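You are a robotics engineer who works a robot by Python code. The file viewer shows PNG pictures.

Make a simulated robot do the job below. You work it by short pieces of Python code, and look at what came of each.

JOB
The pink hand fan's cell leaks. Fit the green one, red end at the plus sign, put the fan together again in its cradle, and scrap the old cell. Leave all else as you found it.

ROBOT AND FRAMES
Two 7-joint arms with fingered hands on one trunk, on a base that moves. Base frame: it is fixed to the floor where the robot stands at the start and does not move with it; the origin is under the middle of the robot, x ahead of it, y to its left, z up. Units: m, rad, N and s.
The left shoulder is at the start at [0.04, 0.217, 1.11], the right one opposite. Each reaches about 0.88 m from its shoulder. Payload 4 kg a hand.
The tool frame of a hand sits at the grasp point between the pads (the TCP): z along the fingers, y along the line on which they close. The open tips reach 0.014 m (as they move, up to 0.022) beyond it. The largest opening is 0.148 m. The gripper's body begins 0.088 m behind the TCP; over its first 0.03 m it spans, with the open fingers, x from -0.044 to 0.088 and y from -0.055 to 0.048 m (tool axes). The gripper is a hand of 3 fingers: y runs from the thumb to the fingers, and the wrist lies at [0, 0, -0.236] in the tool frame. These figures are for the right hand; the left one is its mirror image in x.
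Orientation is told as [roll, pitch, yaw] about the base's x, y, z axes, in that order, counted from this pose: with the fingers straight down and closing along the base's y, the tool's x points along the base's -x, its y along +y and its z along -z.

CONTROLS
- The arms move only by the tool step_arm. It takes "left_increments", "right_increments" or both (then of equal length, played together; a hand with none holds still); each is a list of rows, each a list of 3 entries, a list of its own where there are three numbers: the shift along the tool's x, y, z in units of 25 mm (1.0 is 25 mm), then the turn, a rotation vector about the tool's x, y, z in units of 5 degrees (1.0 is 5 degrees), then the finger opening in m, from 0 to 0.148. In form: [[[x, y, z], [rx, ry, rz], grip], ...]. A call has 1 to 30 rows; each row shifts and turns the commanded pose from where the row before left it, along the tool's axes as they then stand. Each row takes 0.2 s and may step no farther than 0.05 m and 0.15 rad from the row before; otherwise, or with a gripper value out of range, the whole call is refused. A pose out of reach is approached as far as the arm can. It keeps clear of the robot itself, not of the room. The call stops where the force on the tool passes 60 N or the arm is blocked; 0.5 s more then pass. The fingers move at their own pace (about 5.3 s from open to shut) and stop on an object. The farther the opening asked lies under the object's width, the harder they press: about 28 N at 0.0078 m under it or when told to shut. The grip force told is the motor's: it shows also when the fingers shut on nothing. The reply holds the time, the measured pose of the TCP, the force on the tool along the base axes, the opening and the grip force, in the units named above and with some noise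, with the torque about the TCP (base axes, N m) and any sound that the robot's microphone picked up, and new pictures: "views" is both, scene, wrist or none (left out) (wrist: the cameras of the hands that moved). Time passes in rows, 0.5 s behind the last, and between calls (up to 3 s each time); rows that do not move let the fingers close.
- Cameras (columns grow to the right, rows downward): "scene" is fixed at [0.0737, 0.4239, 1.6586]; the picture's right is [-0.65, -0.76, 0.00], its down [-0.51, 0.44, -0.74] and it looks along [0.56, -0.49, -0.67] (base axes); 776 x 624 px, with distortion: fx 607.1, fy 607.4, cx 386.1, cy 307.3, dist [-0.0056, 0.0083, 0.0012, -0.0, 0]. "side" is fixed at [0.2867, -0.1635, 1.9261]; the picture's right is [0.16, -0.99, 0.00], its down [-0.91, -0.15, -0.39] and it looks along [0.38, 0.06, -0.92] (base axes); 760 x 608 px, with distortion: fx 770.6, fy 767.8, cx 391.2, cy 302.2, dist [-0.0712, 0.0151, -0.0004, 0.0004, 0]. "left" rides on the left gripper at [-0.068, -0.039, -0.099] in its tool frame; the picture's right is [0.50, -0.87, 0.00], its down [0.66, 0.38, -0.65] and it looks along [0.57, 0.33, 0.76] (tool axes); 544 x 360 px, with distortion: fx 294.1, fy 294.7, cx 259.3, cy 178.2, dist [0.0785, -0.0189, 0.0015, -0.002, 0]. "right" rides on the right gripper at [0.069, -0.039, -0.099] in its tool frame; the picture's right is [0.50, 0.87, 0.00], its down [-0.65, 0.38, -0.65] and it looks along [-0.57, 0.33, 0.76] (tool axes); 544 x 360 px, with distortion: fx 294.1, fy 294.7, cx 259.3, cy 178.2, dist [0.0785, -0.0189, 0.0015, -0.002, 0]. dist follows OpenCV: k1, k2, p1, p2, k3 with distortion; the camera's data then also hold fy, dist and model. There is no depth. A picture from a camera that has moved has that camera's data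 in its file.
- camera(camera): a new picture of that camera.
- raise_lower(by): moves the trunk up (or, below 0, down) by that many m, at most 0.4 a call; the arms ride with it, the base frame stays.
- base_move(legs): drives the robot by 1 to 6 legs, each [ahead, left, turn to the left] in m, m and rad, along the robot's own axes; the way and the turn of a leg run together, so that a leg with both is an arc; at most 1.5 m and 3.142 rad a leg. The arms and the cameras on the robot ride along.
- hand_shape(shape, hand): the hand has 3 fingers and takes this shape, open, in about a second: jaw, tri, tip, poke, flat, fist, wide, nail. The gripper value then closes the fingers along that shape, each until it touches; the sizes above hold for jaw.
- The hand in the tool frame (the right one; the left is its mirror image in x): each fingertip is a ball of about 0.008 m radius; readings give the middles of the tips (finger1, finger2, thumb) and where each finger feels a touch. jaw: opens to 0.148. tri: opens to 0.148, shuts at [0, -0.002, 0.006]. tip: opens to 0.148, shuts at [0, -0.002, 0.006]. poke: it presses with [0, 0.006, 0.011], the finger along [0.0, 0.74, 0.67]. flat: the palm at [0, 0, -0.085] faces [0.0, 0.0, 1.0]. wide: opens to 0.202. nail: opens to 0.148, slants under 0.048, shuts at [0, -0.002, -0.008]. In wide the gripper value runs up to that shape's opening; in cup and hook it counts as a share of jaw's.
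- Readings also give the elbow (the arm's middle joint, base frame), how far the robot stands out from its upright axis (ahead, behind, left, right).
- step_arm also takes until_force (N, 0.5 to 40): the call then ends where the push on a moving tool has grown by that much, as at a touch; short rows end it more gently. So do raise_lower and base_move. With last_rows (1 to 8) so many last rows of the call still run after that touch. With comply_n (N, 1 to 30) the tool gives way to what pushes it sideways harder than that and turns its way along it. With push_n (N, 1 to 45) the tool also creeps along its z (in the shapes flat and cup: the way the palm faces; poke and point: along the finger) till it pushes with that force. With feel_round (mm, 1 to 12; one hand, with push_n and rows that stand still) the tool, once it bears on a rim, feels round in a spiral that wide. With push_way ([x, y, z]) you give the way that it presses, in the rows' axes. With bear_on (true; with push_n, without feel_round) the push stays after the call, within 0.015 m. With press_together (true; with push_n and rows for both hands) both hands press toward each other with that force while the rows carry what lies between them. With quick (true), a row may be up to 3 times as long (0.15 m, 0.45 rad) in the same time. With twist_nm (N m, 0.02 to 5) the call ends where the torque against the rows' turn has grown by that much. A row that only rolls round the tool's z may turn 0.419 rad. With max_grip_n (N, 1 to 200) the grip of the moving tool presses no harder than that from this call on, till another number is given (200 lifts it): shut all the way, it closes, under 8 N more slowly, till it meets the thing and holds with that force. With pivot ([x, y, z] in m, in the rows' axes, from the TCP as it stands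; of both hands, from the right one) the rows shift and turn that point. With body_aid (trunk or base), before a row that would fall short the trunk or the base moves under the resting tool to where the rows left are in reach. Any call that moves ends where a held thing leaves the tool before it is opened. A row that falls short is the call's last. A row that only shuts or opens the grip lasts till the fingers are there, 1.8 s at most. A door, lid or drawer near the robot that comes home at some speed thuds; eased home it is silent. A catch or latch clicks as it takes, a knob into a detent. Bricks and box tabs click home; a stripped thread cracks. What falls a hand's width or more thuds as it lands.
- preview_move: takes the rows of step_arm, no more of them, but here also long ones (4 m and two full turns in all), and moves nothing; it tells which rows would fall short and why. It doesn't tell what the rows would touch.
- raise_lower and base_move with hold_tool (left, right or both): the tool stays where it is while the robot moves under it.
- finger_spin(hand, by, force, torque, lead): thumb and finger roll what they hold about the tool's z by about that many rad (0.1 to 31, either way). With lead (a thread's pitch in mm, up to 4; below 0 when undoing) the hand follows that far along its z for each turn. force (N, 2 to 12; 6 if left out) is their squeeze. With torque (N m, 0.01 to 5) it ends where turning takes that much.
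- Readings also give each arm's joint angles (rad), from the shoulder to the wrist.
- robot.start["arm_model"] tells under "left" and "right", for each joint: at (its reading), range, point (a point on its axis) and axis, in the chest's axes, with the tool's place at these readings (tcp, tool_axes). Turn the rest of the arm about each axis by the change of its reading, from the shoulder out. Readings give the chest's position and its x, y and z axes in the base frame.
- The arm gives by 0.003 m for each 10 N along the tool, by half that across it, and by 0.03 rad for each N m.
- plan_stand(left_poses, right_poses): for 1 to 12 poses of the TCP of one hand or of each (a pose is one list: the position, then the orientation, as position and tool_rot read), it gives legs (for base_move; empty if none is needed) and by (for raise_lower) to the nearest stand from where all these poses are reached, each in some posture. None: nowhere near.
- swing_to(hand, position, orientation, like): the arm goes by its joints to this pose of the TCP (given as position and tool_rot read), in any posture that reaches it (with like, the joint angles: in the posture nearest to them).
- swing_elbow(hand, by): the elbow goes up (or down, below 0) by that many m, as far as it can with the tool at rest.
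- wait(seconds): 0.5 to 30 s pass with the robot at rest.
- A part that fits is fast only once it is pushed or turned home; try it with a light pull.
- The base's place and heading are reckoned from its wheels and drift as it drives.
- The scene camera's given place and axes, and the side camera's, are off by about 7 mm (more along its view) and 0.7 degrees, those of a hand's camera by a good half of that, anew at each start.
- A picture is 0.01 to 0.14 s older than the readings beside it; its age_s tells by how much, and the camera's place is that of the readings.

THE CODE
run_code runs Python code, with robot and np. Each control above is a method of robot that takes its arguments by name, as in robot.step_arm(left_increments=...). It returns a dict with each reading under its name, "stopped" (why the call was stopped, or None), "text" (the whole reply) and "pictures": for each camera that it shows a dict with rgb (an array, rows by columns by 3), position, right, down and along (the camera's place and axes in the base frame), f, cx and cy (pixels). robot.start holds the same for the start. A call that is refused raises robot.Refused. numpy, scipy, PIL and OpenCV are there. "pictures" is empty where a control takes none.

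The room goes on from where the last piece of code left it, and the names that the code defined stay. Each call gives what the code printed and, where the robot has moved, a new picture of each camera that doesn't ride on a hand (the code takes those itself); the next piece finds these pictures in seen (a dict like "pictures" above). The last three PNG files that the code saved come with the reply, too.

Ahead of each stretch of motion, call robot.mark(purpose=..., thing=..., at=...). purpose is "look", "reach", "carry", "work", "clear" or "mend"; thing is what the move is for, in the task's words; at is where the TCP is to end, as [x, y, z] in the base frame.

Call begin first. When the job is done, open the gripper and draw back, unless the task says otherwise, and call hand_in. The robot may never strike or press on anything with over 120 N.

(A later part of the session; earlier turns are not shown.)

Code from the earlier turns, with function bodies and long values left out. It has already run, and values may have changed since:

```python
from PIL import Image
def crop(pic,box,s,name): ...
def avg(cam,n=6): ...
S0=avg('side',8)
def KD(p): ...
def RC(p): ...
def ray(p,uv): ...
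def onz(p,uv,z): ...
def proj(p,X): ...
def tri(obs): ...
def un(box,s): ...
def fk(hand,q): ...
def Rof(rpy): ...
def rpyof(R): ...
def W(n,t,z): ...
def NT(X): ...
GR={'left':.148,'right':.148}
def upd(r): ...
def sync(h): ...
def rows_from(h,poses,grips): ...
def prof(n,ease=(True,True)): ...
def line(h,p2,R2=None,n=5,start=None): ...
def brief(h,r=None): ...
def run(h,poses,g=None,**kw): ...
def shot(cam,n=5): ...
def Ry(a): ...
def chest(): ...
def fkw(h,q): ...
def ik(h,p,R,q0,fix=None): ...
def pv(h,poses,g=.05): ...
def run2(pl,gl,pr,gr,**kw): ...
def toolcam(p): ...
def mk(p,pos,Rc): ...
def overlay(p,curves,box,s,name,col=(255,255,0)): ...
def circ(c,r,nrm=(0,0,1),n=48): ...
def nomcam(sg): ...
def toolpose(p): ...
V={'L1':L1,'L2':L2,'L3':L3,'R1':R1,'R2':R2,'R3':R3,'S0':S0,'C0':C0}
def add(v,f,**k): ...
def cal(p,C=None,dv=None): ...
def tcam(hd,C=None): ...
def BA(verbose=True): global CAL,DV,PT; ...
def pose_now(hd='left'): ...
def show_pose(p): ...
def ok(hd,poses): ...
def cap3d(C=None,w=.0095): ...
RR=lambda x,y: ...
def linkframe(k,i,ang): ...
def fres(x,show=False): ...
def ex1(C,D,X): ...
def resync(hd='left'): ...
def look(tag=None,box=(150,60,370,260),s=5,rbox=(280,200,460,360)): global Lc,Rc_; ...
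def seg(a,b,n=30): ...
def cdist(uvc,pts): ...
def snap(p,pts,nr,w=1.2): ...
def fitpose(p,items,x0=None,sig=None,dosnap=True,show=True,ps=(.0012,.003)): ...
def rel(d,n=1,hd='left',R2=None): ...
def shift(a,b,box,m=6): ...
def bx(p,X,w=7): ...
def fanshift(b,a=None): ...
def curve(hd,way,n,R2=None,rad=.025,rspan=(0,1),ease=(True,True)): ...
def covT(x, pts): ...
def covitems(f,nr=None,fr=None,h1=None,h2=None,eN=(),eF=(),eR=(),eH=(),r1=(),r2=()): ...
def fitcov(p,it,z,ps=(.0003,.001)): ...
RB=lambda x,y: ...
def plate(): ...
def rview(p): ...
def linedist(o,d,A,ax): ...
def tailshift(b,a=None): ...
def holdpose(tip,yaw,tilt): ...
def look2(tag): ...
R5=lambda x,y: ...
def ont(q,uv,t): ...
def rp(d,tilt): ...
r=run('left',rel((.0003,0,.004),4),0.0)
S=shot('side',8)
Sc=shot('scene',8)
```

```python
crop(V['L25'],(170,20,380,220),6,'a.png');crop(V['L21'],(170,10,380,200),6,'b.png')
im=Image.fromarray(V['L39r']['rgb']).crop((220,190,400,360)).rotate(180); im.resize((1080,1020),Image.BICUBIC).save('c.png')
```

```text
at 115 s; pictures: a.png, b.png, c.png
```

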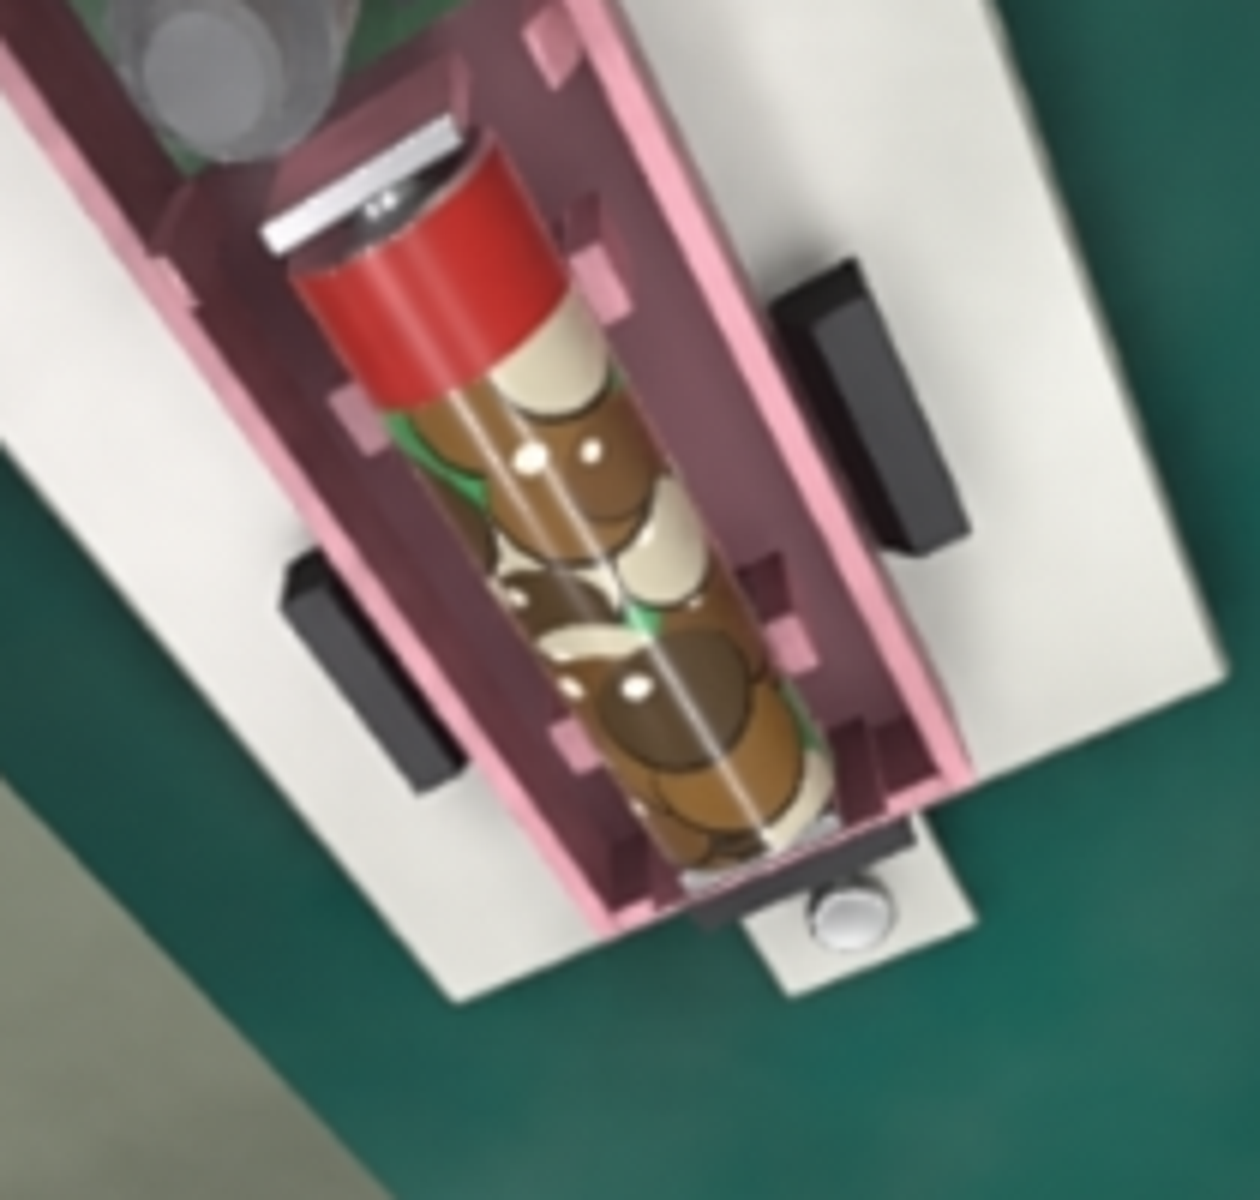

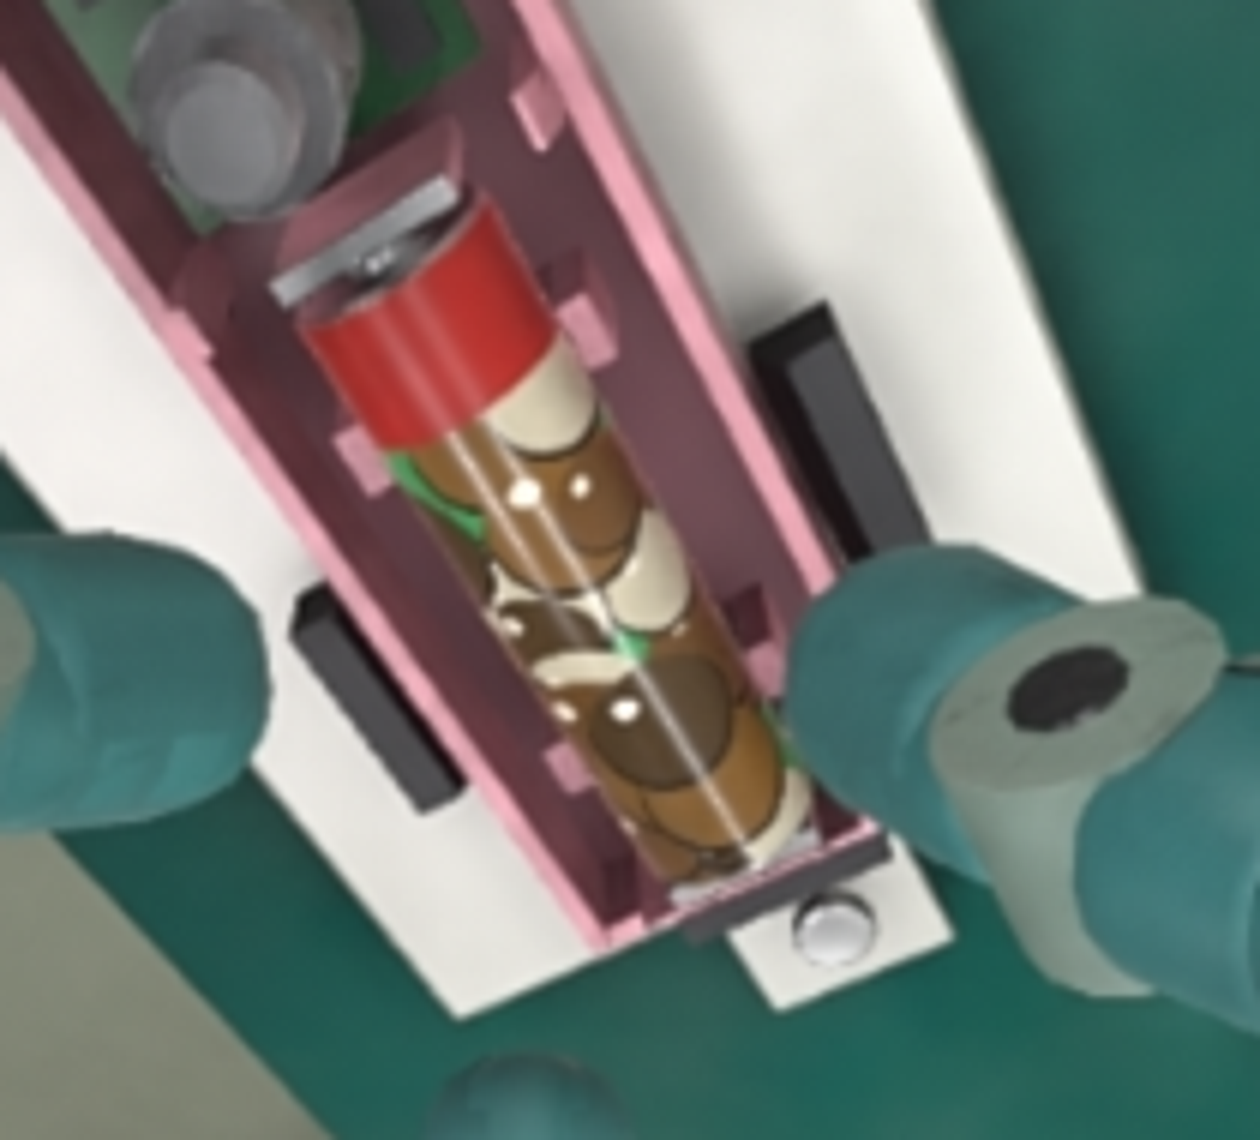

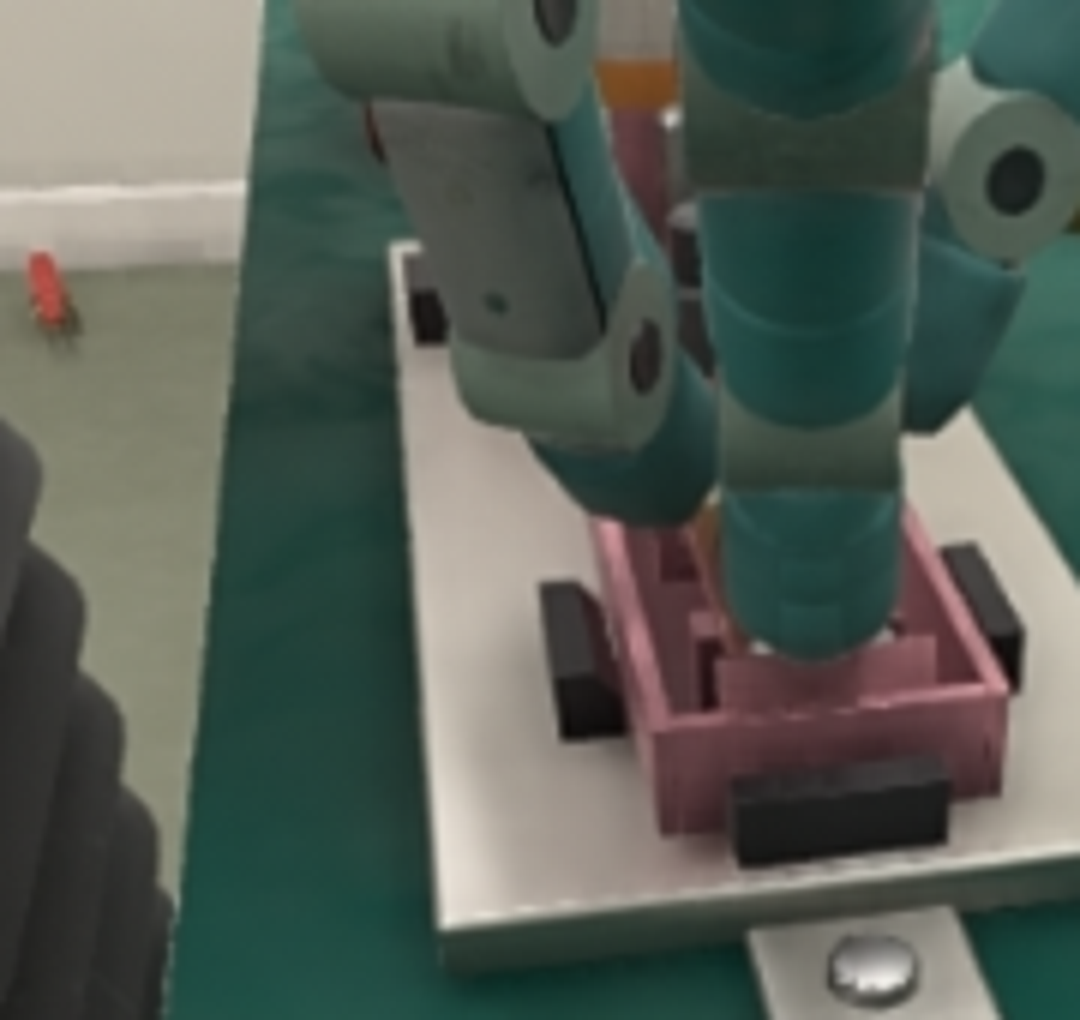

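```python
def mont(tags,box,s,name,rot=False,cols=2):
    ims=[]
    for t in tags:
        im=Image.fromarray(V[t]['rgb']).crop(box)
        if rot: im=im.rotate(180)
        ims.append(im.resize((int(im.width*s),int(im.height*s)),Image.BICUBIC))
    w,h=ims[0].size;rows=(len(ims)+cols-1)//cols
    M=Image.new('RGB',(w*cols,h*rows))
    for i,im in enumerate(ims): M.paste(im,((i%cols)*w,(i//cols)*h))
    M.save(name)
mont(['L27','L28','L29','L32'],(150,70,370,250),3.5,'a.png')
mont(['L31r','L32r','L33r','L34r'],(230,200,390,330),5,'b.png',True)
for t in ['L22','L23','L24','L26','L27','L28','L29','L30','L31','L32','L33','L34','L39','L40','L41','L42','c2','c3']:
    s=V[t]['st'];print(t,NT(s['left_position']),NT(V[t]['cmd'][0]),'F',NT(s['left_contact_force']).round(1),s['left_grip_width'],s['left_grasp_force'],s['left_fingertips'],s.get('left_touch'))
```

```text
L22 [ 0.6113 -0.324   0.8176] [ 0.6128 -0.322   0.811 ] F [-0.4  0.6  1.5] 0.0345 0.0 [[-0.023, 0.0128, 0.0062], [0.0227, 0.0136, 0.0062], [0.0004, -0.0259, 0.0051]] [[-0.0223, 0.0117, 0.015], None, None]
L23 [ 0.6127 -0.324   0.8161] [ 0.6127 -0.3222  0.8145] F [0.5 0.5 4.4] 0.0176 5.0 [[-0.0102, 0.0079, 0.0046], [0.011, 0.0076, 0.0048], [-0.0006, -0.0173, 0.0061]] [[-0.011, 0.0024, 0.0118], [0.01, 0.0029, 0.0131], [0.0005, -0.0121, 0.0091]]
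L24 [ 0.6124 -0.3244  0.8206] [ 0.6127 -0.3222  0.8215] F [0.  0.5 0.4] 0.0142 4.8 [[-0.0067, 0.004, 0.0023], [0.0072, 0.0046, 0.0019], [-0.0004, -0.0115, 0.0038]] [None, None, [-0.0016, -0.0108, 0.0118]]
L26 [ 0.6119 -0.3248  0.8355] [ 0.6127 -0.3217  0.8355] F [0.7 0.3 0.4] 0.03 0.1 [[-0.0205, 0.0122, -0.0074], [0.0205, 0.0109, -0.0079], [0.0002, -0.0235, -0.0075]] [None, None, [-0.0016, -0.0108, 0.0118]]
L27 [ 0.6116 -0.323   0.8024] [ 0.6122 -0.3225  0.797 ] F [-0.5 -0.7 -0.2] 0.0333 0.0 [[-0.0212, 0.0125, -0.0085], [0.0209, 0.0124, -0.0075], [-0.0001, -0.0251, -0.0074]] [[-0.0156, 0.012, -0.0002], None, None]
L28 [ 0.6123 -0.3231  0.8013] [ 0.6122 -0.3225  0.8018] F [0.8 1.3 4.2] 0.0225 7.6 [[-0.0127, 0.0108, -0.0095], [0.0145, 0.0102, -0.0095], [0.0005, -0.0196, -0.0091]] [[-0.0111, 0.0039, -0.0022], [0.0109, 0.0028, -0.0018], [-0.0031, -0.0159, -0.0015]]
L29 [ 0.6121 -0.3234  0.8039] [ 0.6122 -0.3225  0.8058] F [-1.2 -0.8 -1.1] 0.0172 7.6 [[-0.009, 0.0067, -0.0119], [0.0109, 0.0086, -0.0092], [0.0002, -0.019, -0.0072]] [[-0.0063, 0.0, -0.0049], [0.0085, 0.0023, -0.0018], [-0.0007, -0.0136, 0.0004]]
L30 [ 0.6121 -0.3241  0.8017] [ 0.6122 -0.3225  0.8013] F [ 1.6 -0.6  5.6] 0.0177 8.1 [[-0.009, 0.0067, -0.0119], [0.0109, 0.0086, -0.0092], [0.0002, -0.019, -0.0072]] [[-0.0059, 0.0, -0.0048], [0.0088, 0.002, -0.0023], [-0.0013, -0.0135, -0.0011]]
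L31 [ 0.612  -0.3241  0.8017] [ 0.6122 -0.3225  0.8013] F [-0.5 -0.8  4.2] 0.0177 8.1 [[-0.009, 0.0067, -0.0119], [0.0109, 0.0086, -0.0092], [0.0002, -0.019, -0.0072]] [[-0.006, -0.0002, -0.0048], [0.0085, 0.0019, -0.0022], [-0.002, -0.014, -0.0004]]
L32 [ 0.6107 -0.3247  0.8007] [ 0.6125 -0.3225  0.8013] F [ 0.2 -3.   7.8] 0.0197 10.2 [[-0.0116, 0.0087, -0.0092], [0.0091, 0.0093, -0.0103], [-0.0003, -0.0198, -0.009]] [[-0.0102, 0.0028, -0.0034], [0.007, 0.0042, -0.0018], [-0.0001, -0.0186, -0.0021]]
L33 [ 0.6121 -0.3239  0.8105] [ 0.612  -0.3245  0.8075] F [-0.3  1.8  4.6] 0.0 7.5 [[-0.0081, 0.005, -0.0053], [0.0048, 0.0044, -0.0076], [0.0007, -0.0078, -0.0069]] [[-0.0032, 0.001, -0.0022], None, [0.0014, -0.0049, -0.0035]]
L34 [ 0.6136 -0.3208  0.8005] [ 0.6122 -0.3195  0.803 ] F [ 0.1  1.3 13.4] 0.0343 0.0 [[-0.0219, 0.0131, -0.0089], [0.021, 0.0125, -0.0086], [-0.0008, -0.0236, -0.0082]] [[-0.0171, 0.0112, -0.0013], [0.0169, 0.0122, -0.0011], [0.0007, -0.0238, -0.0004]]
L39 [ 0.6129 -0.3205  0.8296] [ 0.6126 -0.3213  0.832 ] F [-0.3 -0.4 -0.2] 0.0259 0.1 [[-0.0177, 0.01, 0.0061], [0.0176, 0.0112, 0.0059], [-0.0002, -0.0203, 0.006]] [[-0.0173, 0.0123, 0.0005], [0.0169, 0.0118, -0.0002], None]
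L40 [ 0.6127 -0.3227  0.8125] [ 0.6126 -0.321   0.8165] F [ 1.7  2.4 27.7] 0.0276 6.4 [[-0.0143, 0.0086, 0.0023], [0.0133, 0.0083, 0.0019], [-0.0002, -0.0183, 0.0046]] [[-0.0125, 0.0086, 0.0113], [0.0121, 0.0052, 0.0103], [0.0004, -0.016, 0.0079]]
L41 [ 0.6143 -0.3216  0.8111] [ 0.6126 -0.321   0.8165] F [ 2.4  3.2 30.3] 0.0272 22.3 [[-0.0127, 0.009, 0.0011], [0.0025, 0.0084, 0.0001], [0.0003, -0.0175, 0.0044]] [[-0.0099, 0.008, 0.0099], [0.0032, 0.0036, 0.0075], [0.0001, -0.0138, 0.0058]]
L42 [ 0.6148 -0.3219  0.8113] [ 0.6131 -0.3217  0.813 ] F [ 3.  -0.8  4.9] 0.0254 21.9 [[-0.0078, 0.0086, -0.0001], [0.0025, 0.0084, 0.0001], [-0.0002, -0.016, 0.003]] [[-0.0051, 0.0066, 0.0058], [-0.0003, 0.0062, 0.0049], [-0.0004, -0.0122, 0.0047]]
c2 [ 0.6143 -0.3228  0.8102] [ 0.6137 -0.3217  0.817 ] F [ 2.4 -1.1 -1.4] 0.0247 22.1 [[-0.0077, 0.0103, 0.0009], [0.0025, 0.0084, 0.0001], [0.0001, -0.0156, 0.0042]] [[-0.0047, 0.0071, 0.0053], [-0.0002, 0.0073, 0.0042], [0.0003, -0.0127, 0.0059]]
c3 [ 0.6136 -0.3223  0.8195] [ 0.614  -0.3217  0.821 ] F [0.8 1.4 5.1] 0.0202 5.3 [[-0.0111, 0.0066, 0.0026], [0.0078, 0.0029, 0.0003], [-0.0003, -0.0129, 0.0038]] [[-0.0114, 0.0022, 0.0118], [0.0078, -0.0027, 0.0094], [0.0003, -0.0089, 0.0099]]
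at 115 s; pictures: a.png, b.png
```

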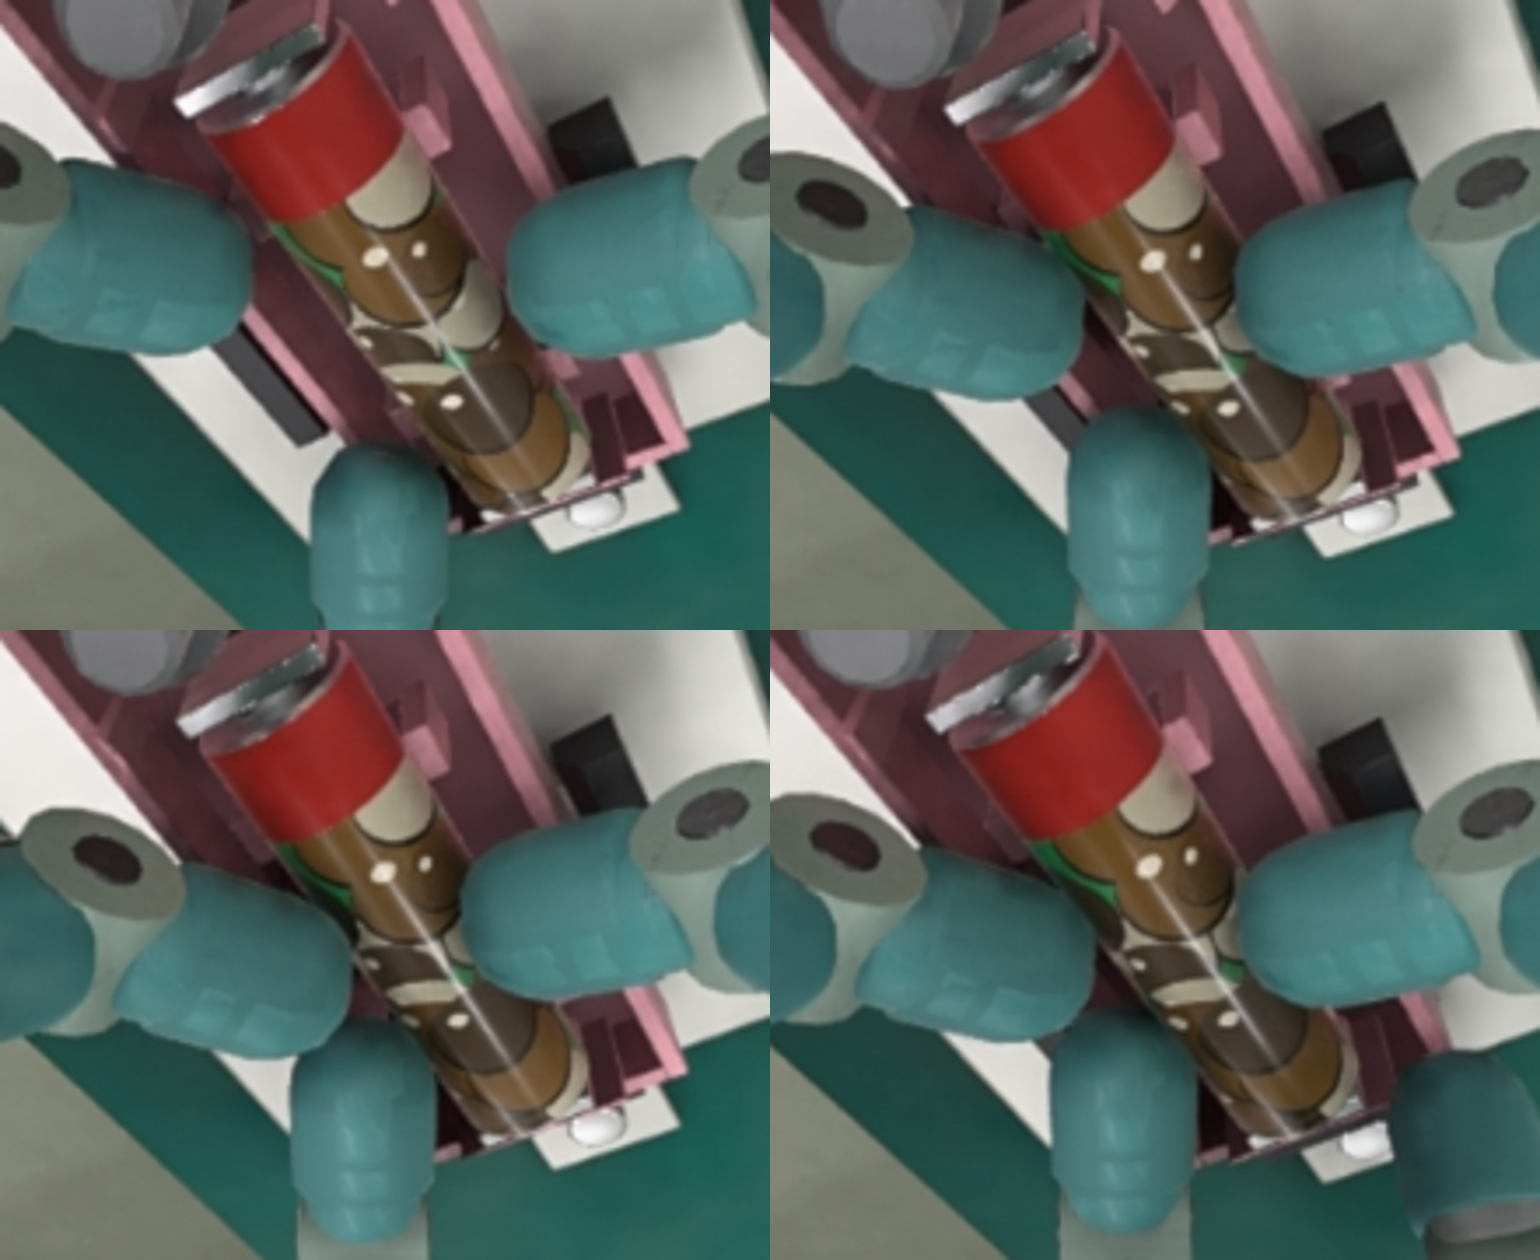

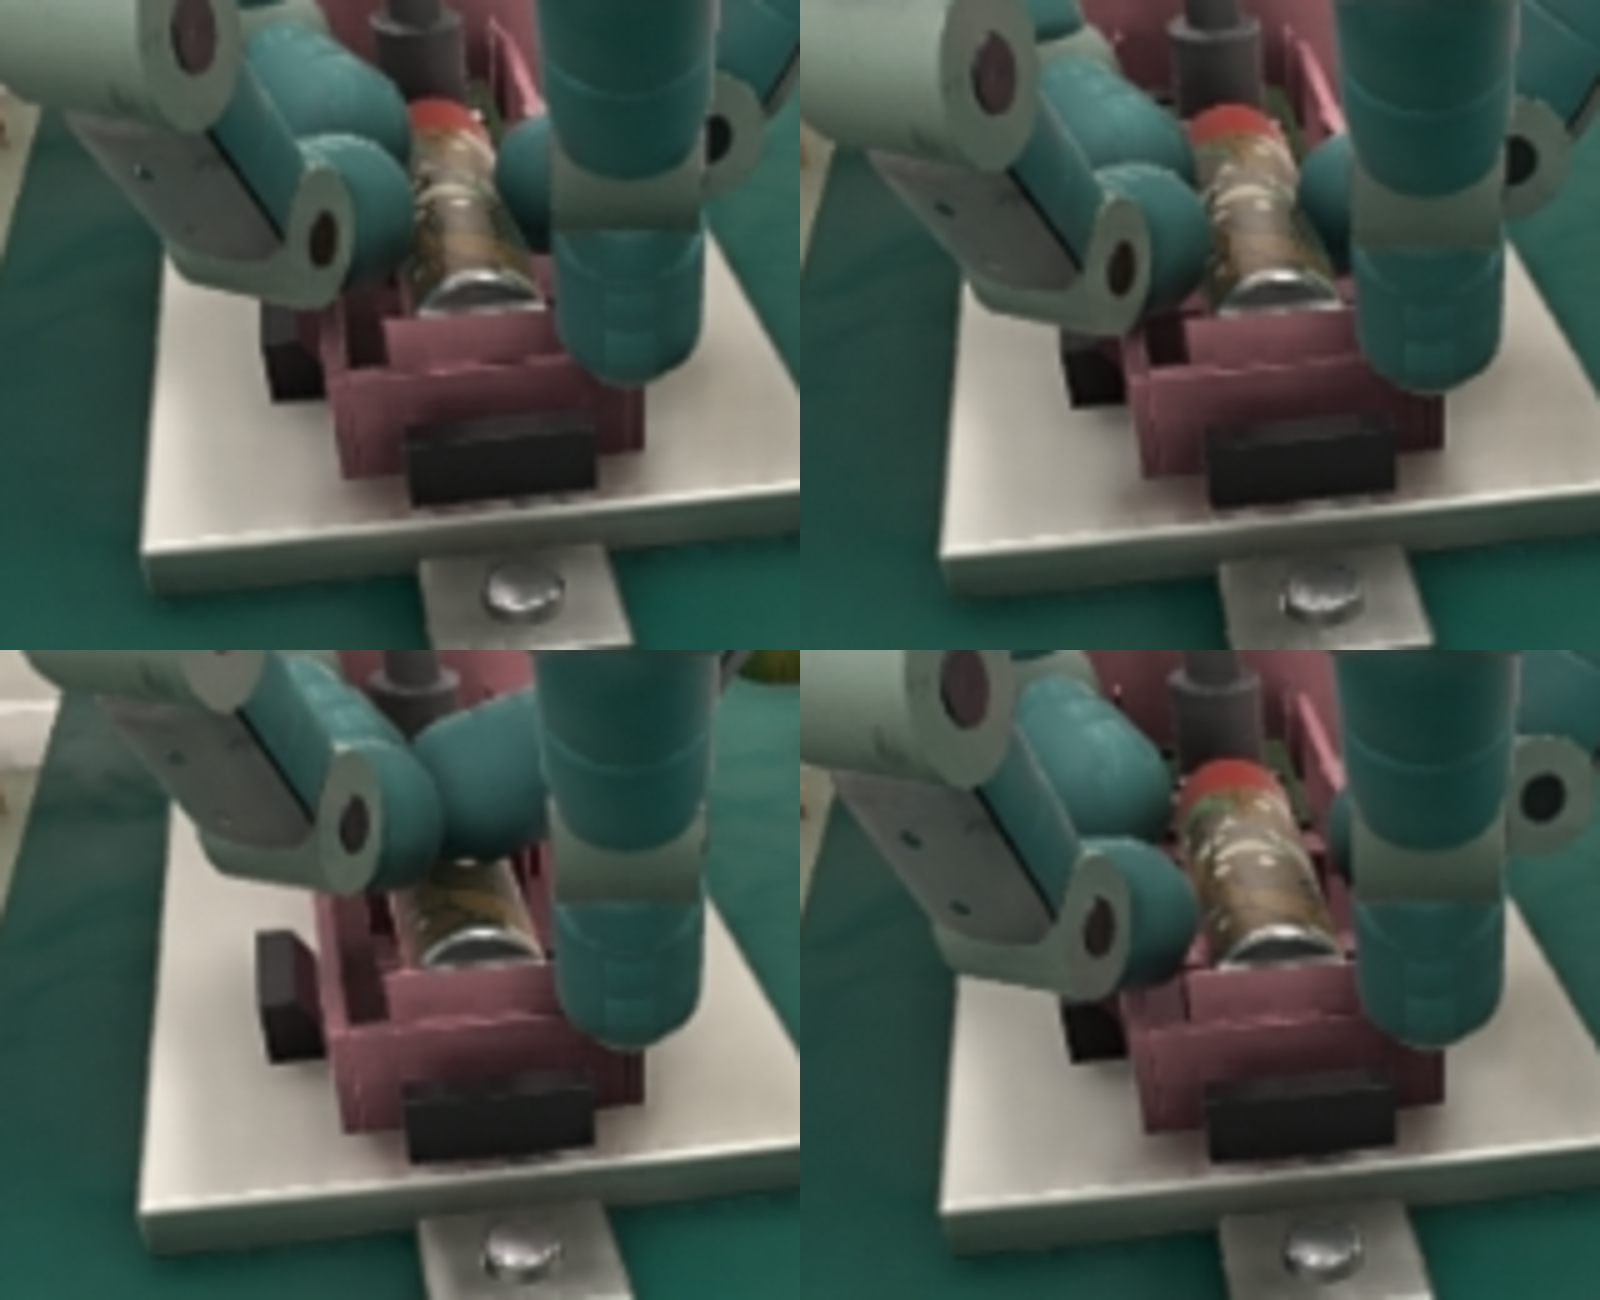

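```python
for t in ['L4','L5','L6','L7','L8','L9','L11','L12','L13','L14','L15','L16','L17','L18','L35','L36','L37','L38']:
    s=V[t]['st'];print(t,s['time'],NT(s['left_position']),NT(V[t]['cmd'][0]),'F',NT(s['left_contact_force']).round(1),'FR',NT(s['right_contact_force']).round(1),s['left_grip_width'],s['left_grasp_force'],s['left_fingertips'],[l for l in s['text'].split('\n') if 'heard' in l or 'left_touch' in l])
crop(S0,(120,0,400,230),5,'a.png')
crop(V['C0'],(10,170,310,420),4.5,'b.png')
```

```text
L4 12.1 [ 0.6188 -0.2548  0.8841] [ 0.618  -0.2545  0.884 ] F [-0.7 -0.1 -0.2] FR [ 0.4 -0.4  0.3] 0.0295 0.1 [[-0.0183, 0.0112, 0.0052], [0.0197, 0.0106, 0.0061], [-0.0004, -0.0233, 0.006]] []
L5 14.8 [ 0.6163 -0.2552  0.8387] [ 0.6178 -0.2545  0.8385] F [-0.   0.7  0. ] FR [ 0.7  1.  -0.2] 0.0293 0.1 [[-0.0183, 0.0112, 0.0052], [0.0199, 0.0116, 0.0055], [-0.0004, -0.0233, 0.006]] []
L6 16.6 [ 0.6165 -0.2568  0.8396] [ 0.6182 -0.2531  0.8365] F [-0.2 -6.   3.4] FR [ 0.5 -0.  -0.4] 0.0206 19.9 [[-0.0149, 0.0076, 0.005], [0.0128, 0.0057, 0.0041], [0.0002, -0.0181, 0.0066]] ['left_touch: [[-0.0098, 0.0059, 0.0058], [0.0098, 0.0046, 0.0042], [-0.0023, -0.019, 0.0138]]']
L7 18.2 [ 0.6161 -0.2537  0.8419] [ 0.6182 -0.2539  0.8415] F [-0.1 -0.2  1.4] FR [ 0.1 -0.7  0.4] 0.0202 19.7 [[-0.015, 0.0079, 0.0049], [0.0128, 0.0057, 0.0041], [-0.0005, -0.0142, 0.0045]] ['left_touch: [[-0.0099, 0.0078, 0.0048], [0.0082, 0.0045, 0.0031], [-0.0009, -0.009, 0.0039]]', 'heard: pop, pop']
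L8 19.6 [ 0.6169 -0.2559  0.8573] [ 0.6185 -0.2539  0.8545] F [-0.4 -0.8  0.1] FR [ 0.1  0.9 -0.1] 0.0192 19.8 [[-0.0138, 0.0079, 0.0041], [0.0104, 0.0107, 0.0044], [0.0002, -0.0122, 0.0035]] ['left_touch: [[-0.0119, 0.0072, 0.0029], [0.0063, 0.0078, 0.004], [-0.0009, -0.007, 0.0039]]']
L9 22.6 [ 0.7133 -0.146   0.8037] [ 0.715 -0.145  0.803] F [ 0.8  0.8 -0.5] FR [ 0.1 -0.8 -0.5] 0.0203 8.7 [[-0.0139, 0.009, 0.0053], [0.0132, 0.0085, 0.0047], [-0.0001, -0.0155, 0.0051]] ['left_touch: [[-0.0095, 0.0067, 0.0046], [0.008, 0.0061, 0.0039], [-0.0009, -0.0091, 0.0049]]']
L11 29.3 [ 0.6094 -0.3012  0.8558] [ 0.6087 -0.3     0.855 ] F [-0.3 -0.7 -1. ] FR [ 0.7 -0.4  0.6] 0.073 0.0 [[-0.0382, 0.022, 0.0061], [0.0385, 0.0235, 0.0056], [0.0002, -0.0449, 0.0054]] []
L12 32.7 [ 0.6091 -0.3004  0.82  ] [ 0.6078 -0.2995  0.819 ] F [-1.3 -0.1  0.3] FR [-0.3  0.5  0.1] 0.0502 7.7 [[-0.0258, 0.0159, 0.0054], [0.0243, 0.0155, 0.0047], [0.0005, -0.0348, 0.0061]] ['left_touch: [[-0.0247, 0.0101, 0.0053], [0.0239, 0.0094, 0.0047], [-0.0002, -0.0308, 0.0063]]']
L13 34.5 [ 0.6084 -0.3002  0.8303] [ 0.6074 -0.2997  0.829 ] F [-0.7 -1.7 -1. ] FR [ 0.2 -0.1  0.3] 0.0502 8.6 [[-0.023, 0.0165, 0.0037], [0.0231, 0.0156, 0.004], [0.0005, -0.0348, 0.0061]] ['left_touch: [[-0.0229, 0.0098, 0.004], [0.0236, 0.0099, 0.0042], [-0.0003, -0.0299, 0.0064]]']
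L14 37.1 [ 0.6083 -0.3045  0.8688] [ 0.6074 -0.3032  0.867 ] F [ 0.1  0.3 -2. ] FR [ 0.5  0.2 -0.2] 0.0506 8.0 [[-0.0234, 0.0149, 0.0044], [0.0232, 0.0159, 0.0047], [-0.0001, -0.0365, 0.0059]] ['left_touch: [[-0.0229, 0.0089, 0.0042], [0.0228, 0.0087, 0.0041], [-0.0001, -0.0314, 0.0064]]']
L15 39.3 [ 0.6073 -0.301   0.8409] [ 0.6074 -0.3022  0.84  ] F [-0.5 -1.  -1.9] FR [ 0.7  0.6 -0.4] 0.0497 8.4 [[-0.0243, 0.0148, 0.0051], [0.0235, 0.0154, 0.0057], [-0.0001, -0.0365, 0.0059]] ['left_touch: [[-0.023, 0.0094, 0.0046], [0.0235, 0.01, 0.0056], [0.0004, -0.0307, 0.0059]]']
L16 41.0 [ 0.6066 -0.3037  0.8309] [ 0.6074 -0.3035  0.828 ] F [-0.6 -0.5 -0.5] FR [ 0.6 -0.7  0.8] 0.0502 8.3 [[-0.0239, 0.0149, 0.0036], [0.0235, 0.0154, 0.0057], [-0.0001, -0.0365, 0.0059]] ['left_touch: [[-0.0242, 0.0096, 0.004], [0.0228, 0.0091, 0.0047], [-0.0006, -0.0312, 0.0063]]']
L17 42.4 [ 0.6081 -0.304   0.8381] [ 0.6071 -0.3043  0.837 ] F [-0.6 -0.2 -1.4] FR [-0.1 -0.1  0.7] 0.0502 7.6 [[-0.0239, 0.0149, 0.0036], [0.0235, 0.0154, 0.0057], [-0.0001, -0.0365, 0.0059]] ['left_touch: [[-0.0231, 0.0091, 0.0036], [0.023, 0.0087, 0.0051], [0.0, -0.0312, 0.0057]]']
L18 45.4 [ 0.7227 -0.2635  0.8062] [ 0.722 -0.262  0.806] F [ 0.  -0.2 -0.7] FR [ 0.8 -1.1  0.1] 0.0502 8.0 [[-0.0239, 0.0149, 0.0036], [0.0235, 0.0154, 0.0057], [-0.0001, -0.0365, 0.0059]] ['left_touch: [[-0.0246, 0.009, 0.0048], [0.0233, 0.0094, 0.0052], [0.0002, -0.031, 0.006]]']
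L35 90.4 [ 0.6128 -0.3206  0.8027] [ 0.6122 -0.3195  0.803 ] F [-1.  -0.3 10.6] FR [-0.1  0.2  0.7] 0.0331 0.0 [[-0.0213, 0.0118, -0.0081], [0.021, 0.0122, -0.0073], [0.0004, -0.0253, -0.0078]] ['left_touch: [[-0.017, 0.0113, 0.0007], [0.0161, 0.0125, 0.0003], [0.0004, -0.0251, 0.0002]]']
L36 92.5 [ 0.6128 -0.3209  0.8023] [ 0.6122 -0.3195  0.803 ] F [ 1.3  0.2 12.4] FR [-0.4 -6.7  4.6] 0.035 0.1 [[-0.0223, 0.0115, -0.0079], [0.0226, 0.0117, -0.0076], [0.0004, -0.0253, -0.0078]] ['left_touch: [[-0.0172, 0.0125, -0.0002], [0.0171, 0.0124, 0.0011], [-0.0002, -0.0253, 0.0003]]']
L37 93.8 [ 0.613  -0.3209  0.8025] [ 0.6122 -0.3195  0.803 ] F [ 1.2 -1.1 13.1] FR [-0.2  0.5 -0.5] 0.0343 0.1 [[-0.0221, 0.0127, -0.0079], [0.0216, 0.0133, -0.0086], [0.0004, -0.0253, -0.0078]] ['left_touch: [[-0.0168, 0.0115, 0.0], [0.0172, 0.013, 0.0001], [-0.0002, -0.0249, 0.0002]]']
L38 96.9 [ 0.6127 -0.3209  0.8024] [ 0.6122 -0.3195  0.803 ] F [-0.4 -1.1 12.8] FR [-3.4 -1.9 17.9] 0.0343 0.1 [[-0.022, 0.0119, -0.008], [0.0222, 0.0124, -0.0082], [0.0004, -0.0253, -0.0078]] ['left_touch: [[-0.0173, 0.0123, 0.0005], [0.0169, 0.0118, -0.0002], -]']
at 115 s; pictures: a.png, b.png
```

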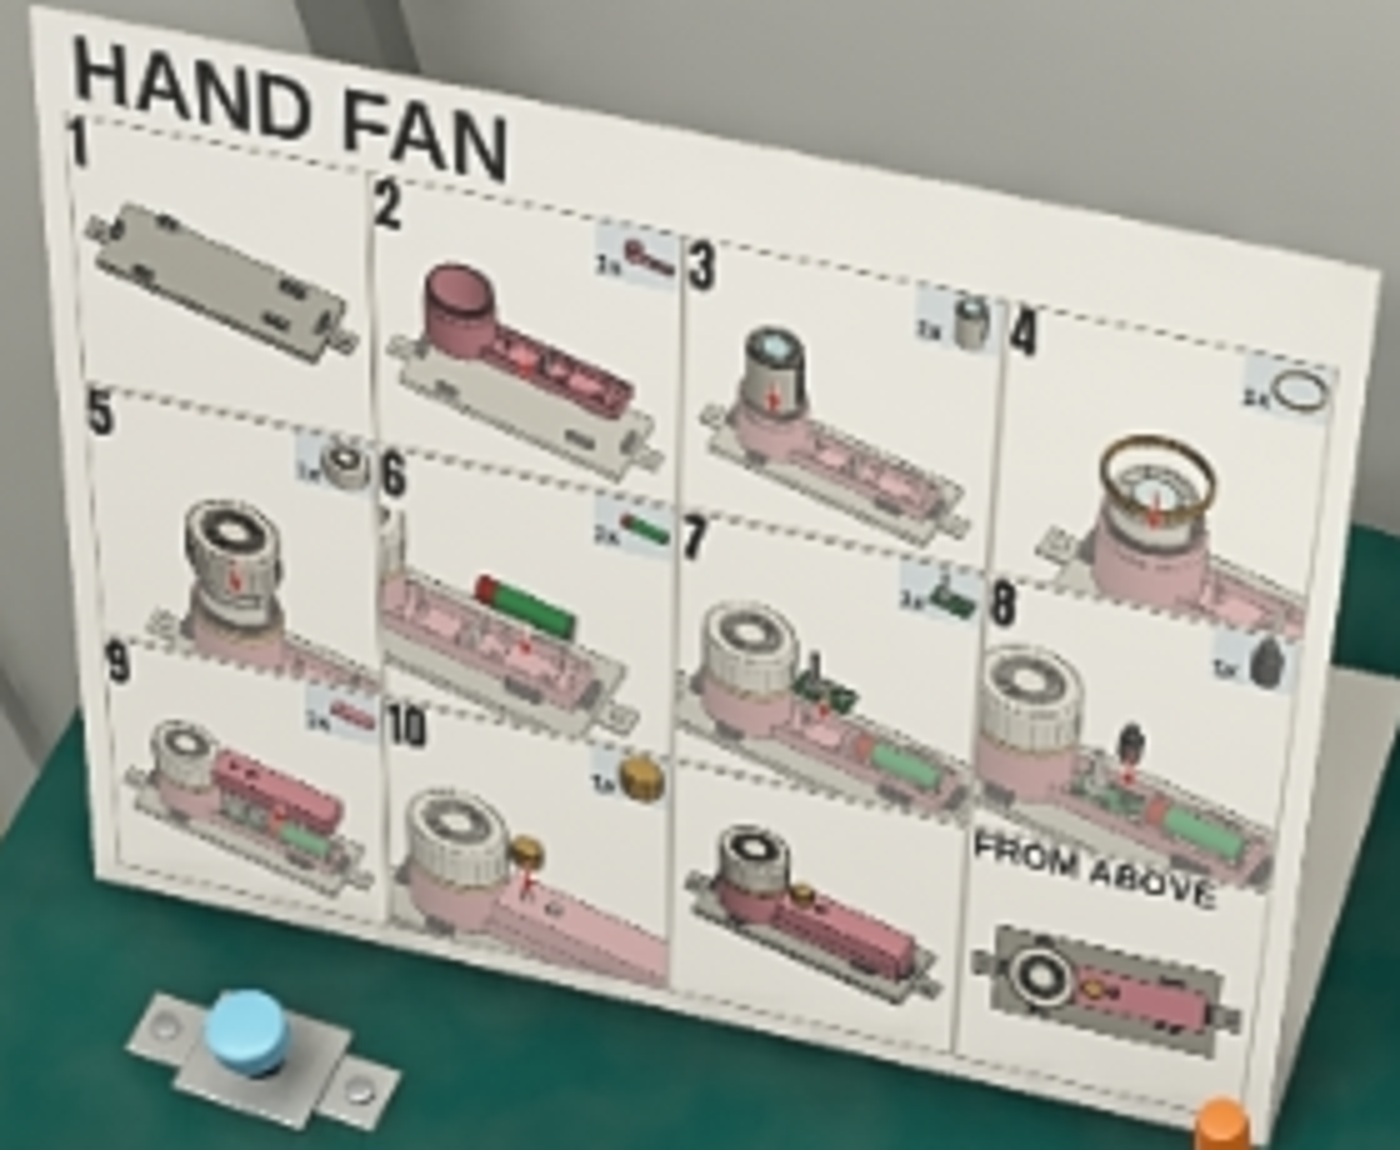

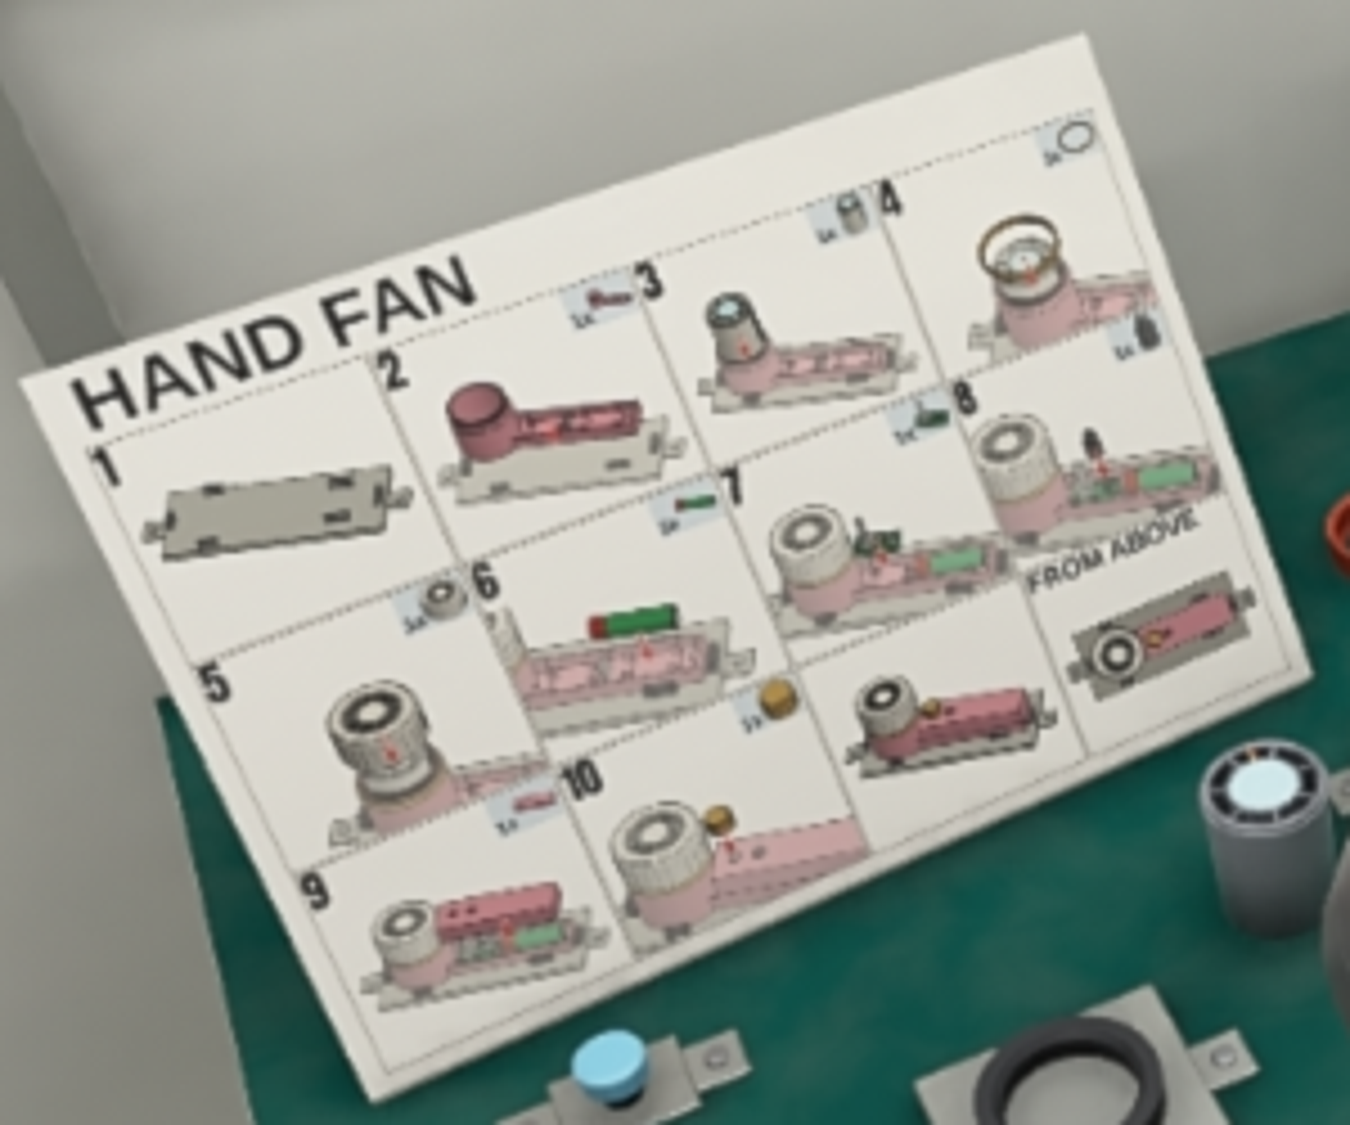

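```python
robot.mark(purpose='mend',thing='old cell',at=list(W(.6124,-.321,.806)))
r=run('left',line('left',W(.6126,-.321,.831),None,3),0.026)
r=upd(robot.hand_shape(shape='nail',hand='left'));GR['left']=0.148;brief('left')
P=line('left',W(.6126,-.321,.822),None,21)
r=run('left',P,0.026)
print(r['left_fingertips'],NT(r['right_contact_force']))
look2('c4')
```

```text
left t 116.0 ntz [ 0.6121 -0.3219  0.8257] cmd [ 0.6126 -0.321   0.831 ] rot [0.001, -0.001, 1.387] F [0.6 0.  0.1] M [ 0.03 -0.04 -0.02] w 0.0255 gf 0.0 stop None
    {'right_still pressing with': 11, 'right_touch': [None, [-0.0757, 0.0439, 0.0121], None], "left joints allow a turn about the tool's z of": [4.189, -2.094]}
left t 116.9 ntz [ 0.6122 -0.3221  0.8255] cmd [ 0.6126 -0.321   0.831 ] rot [0.001, -0.001, 1.387] F [-0.2 -0.4  0.2] M [0.01 0.   0.01] w 0.1405 gf 0.2 stop None
left t 123.8 ntz [ 0.6111 -0.3207  0.8167] cmd [ 0.6126 -0.321   0.822 ] rot [0.001, -0.001, 1.387] F [-0.2  0.1  0.2] M [ 0.01 -0.01 -0.05] w 0.0251 gf 0.0 stop None
    {'right_still pressing with': 11, 'right_touch': [None, [-0.0756, 0.0436, 0.0127], None], "left joints allow a turn about the tool's z of": [4.363, -2.094]}
[[-0.0179, 0.0098, -0.0073], [0.0184, 0.0114, -0.0083], [0.0004, -0.0215, -0.008]] [ 0.2439  2.9984 10.1   ]
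pose [ 0.613  -0.3221  0.8164] [0.0016 0.0001 1.5752] cmd [ 0.6126 -0.321   0.822 ]
tips [[-0.0179, 0.0098, -0.0073], [0.0184, 0.0114, -0.0083], [0.0004, -0.0215, -0.008]]
at 124 s; pictures: scene, side, a.png, b.png
```

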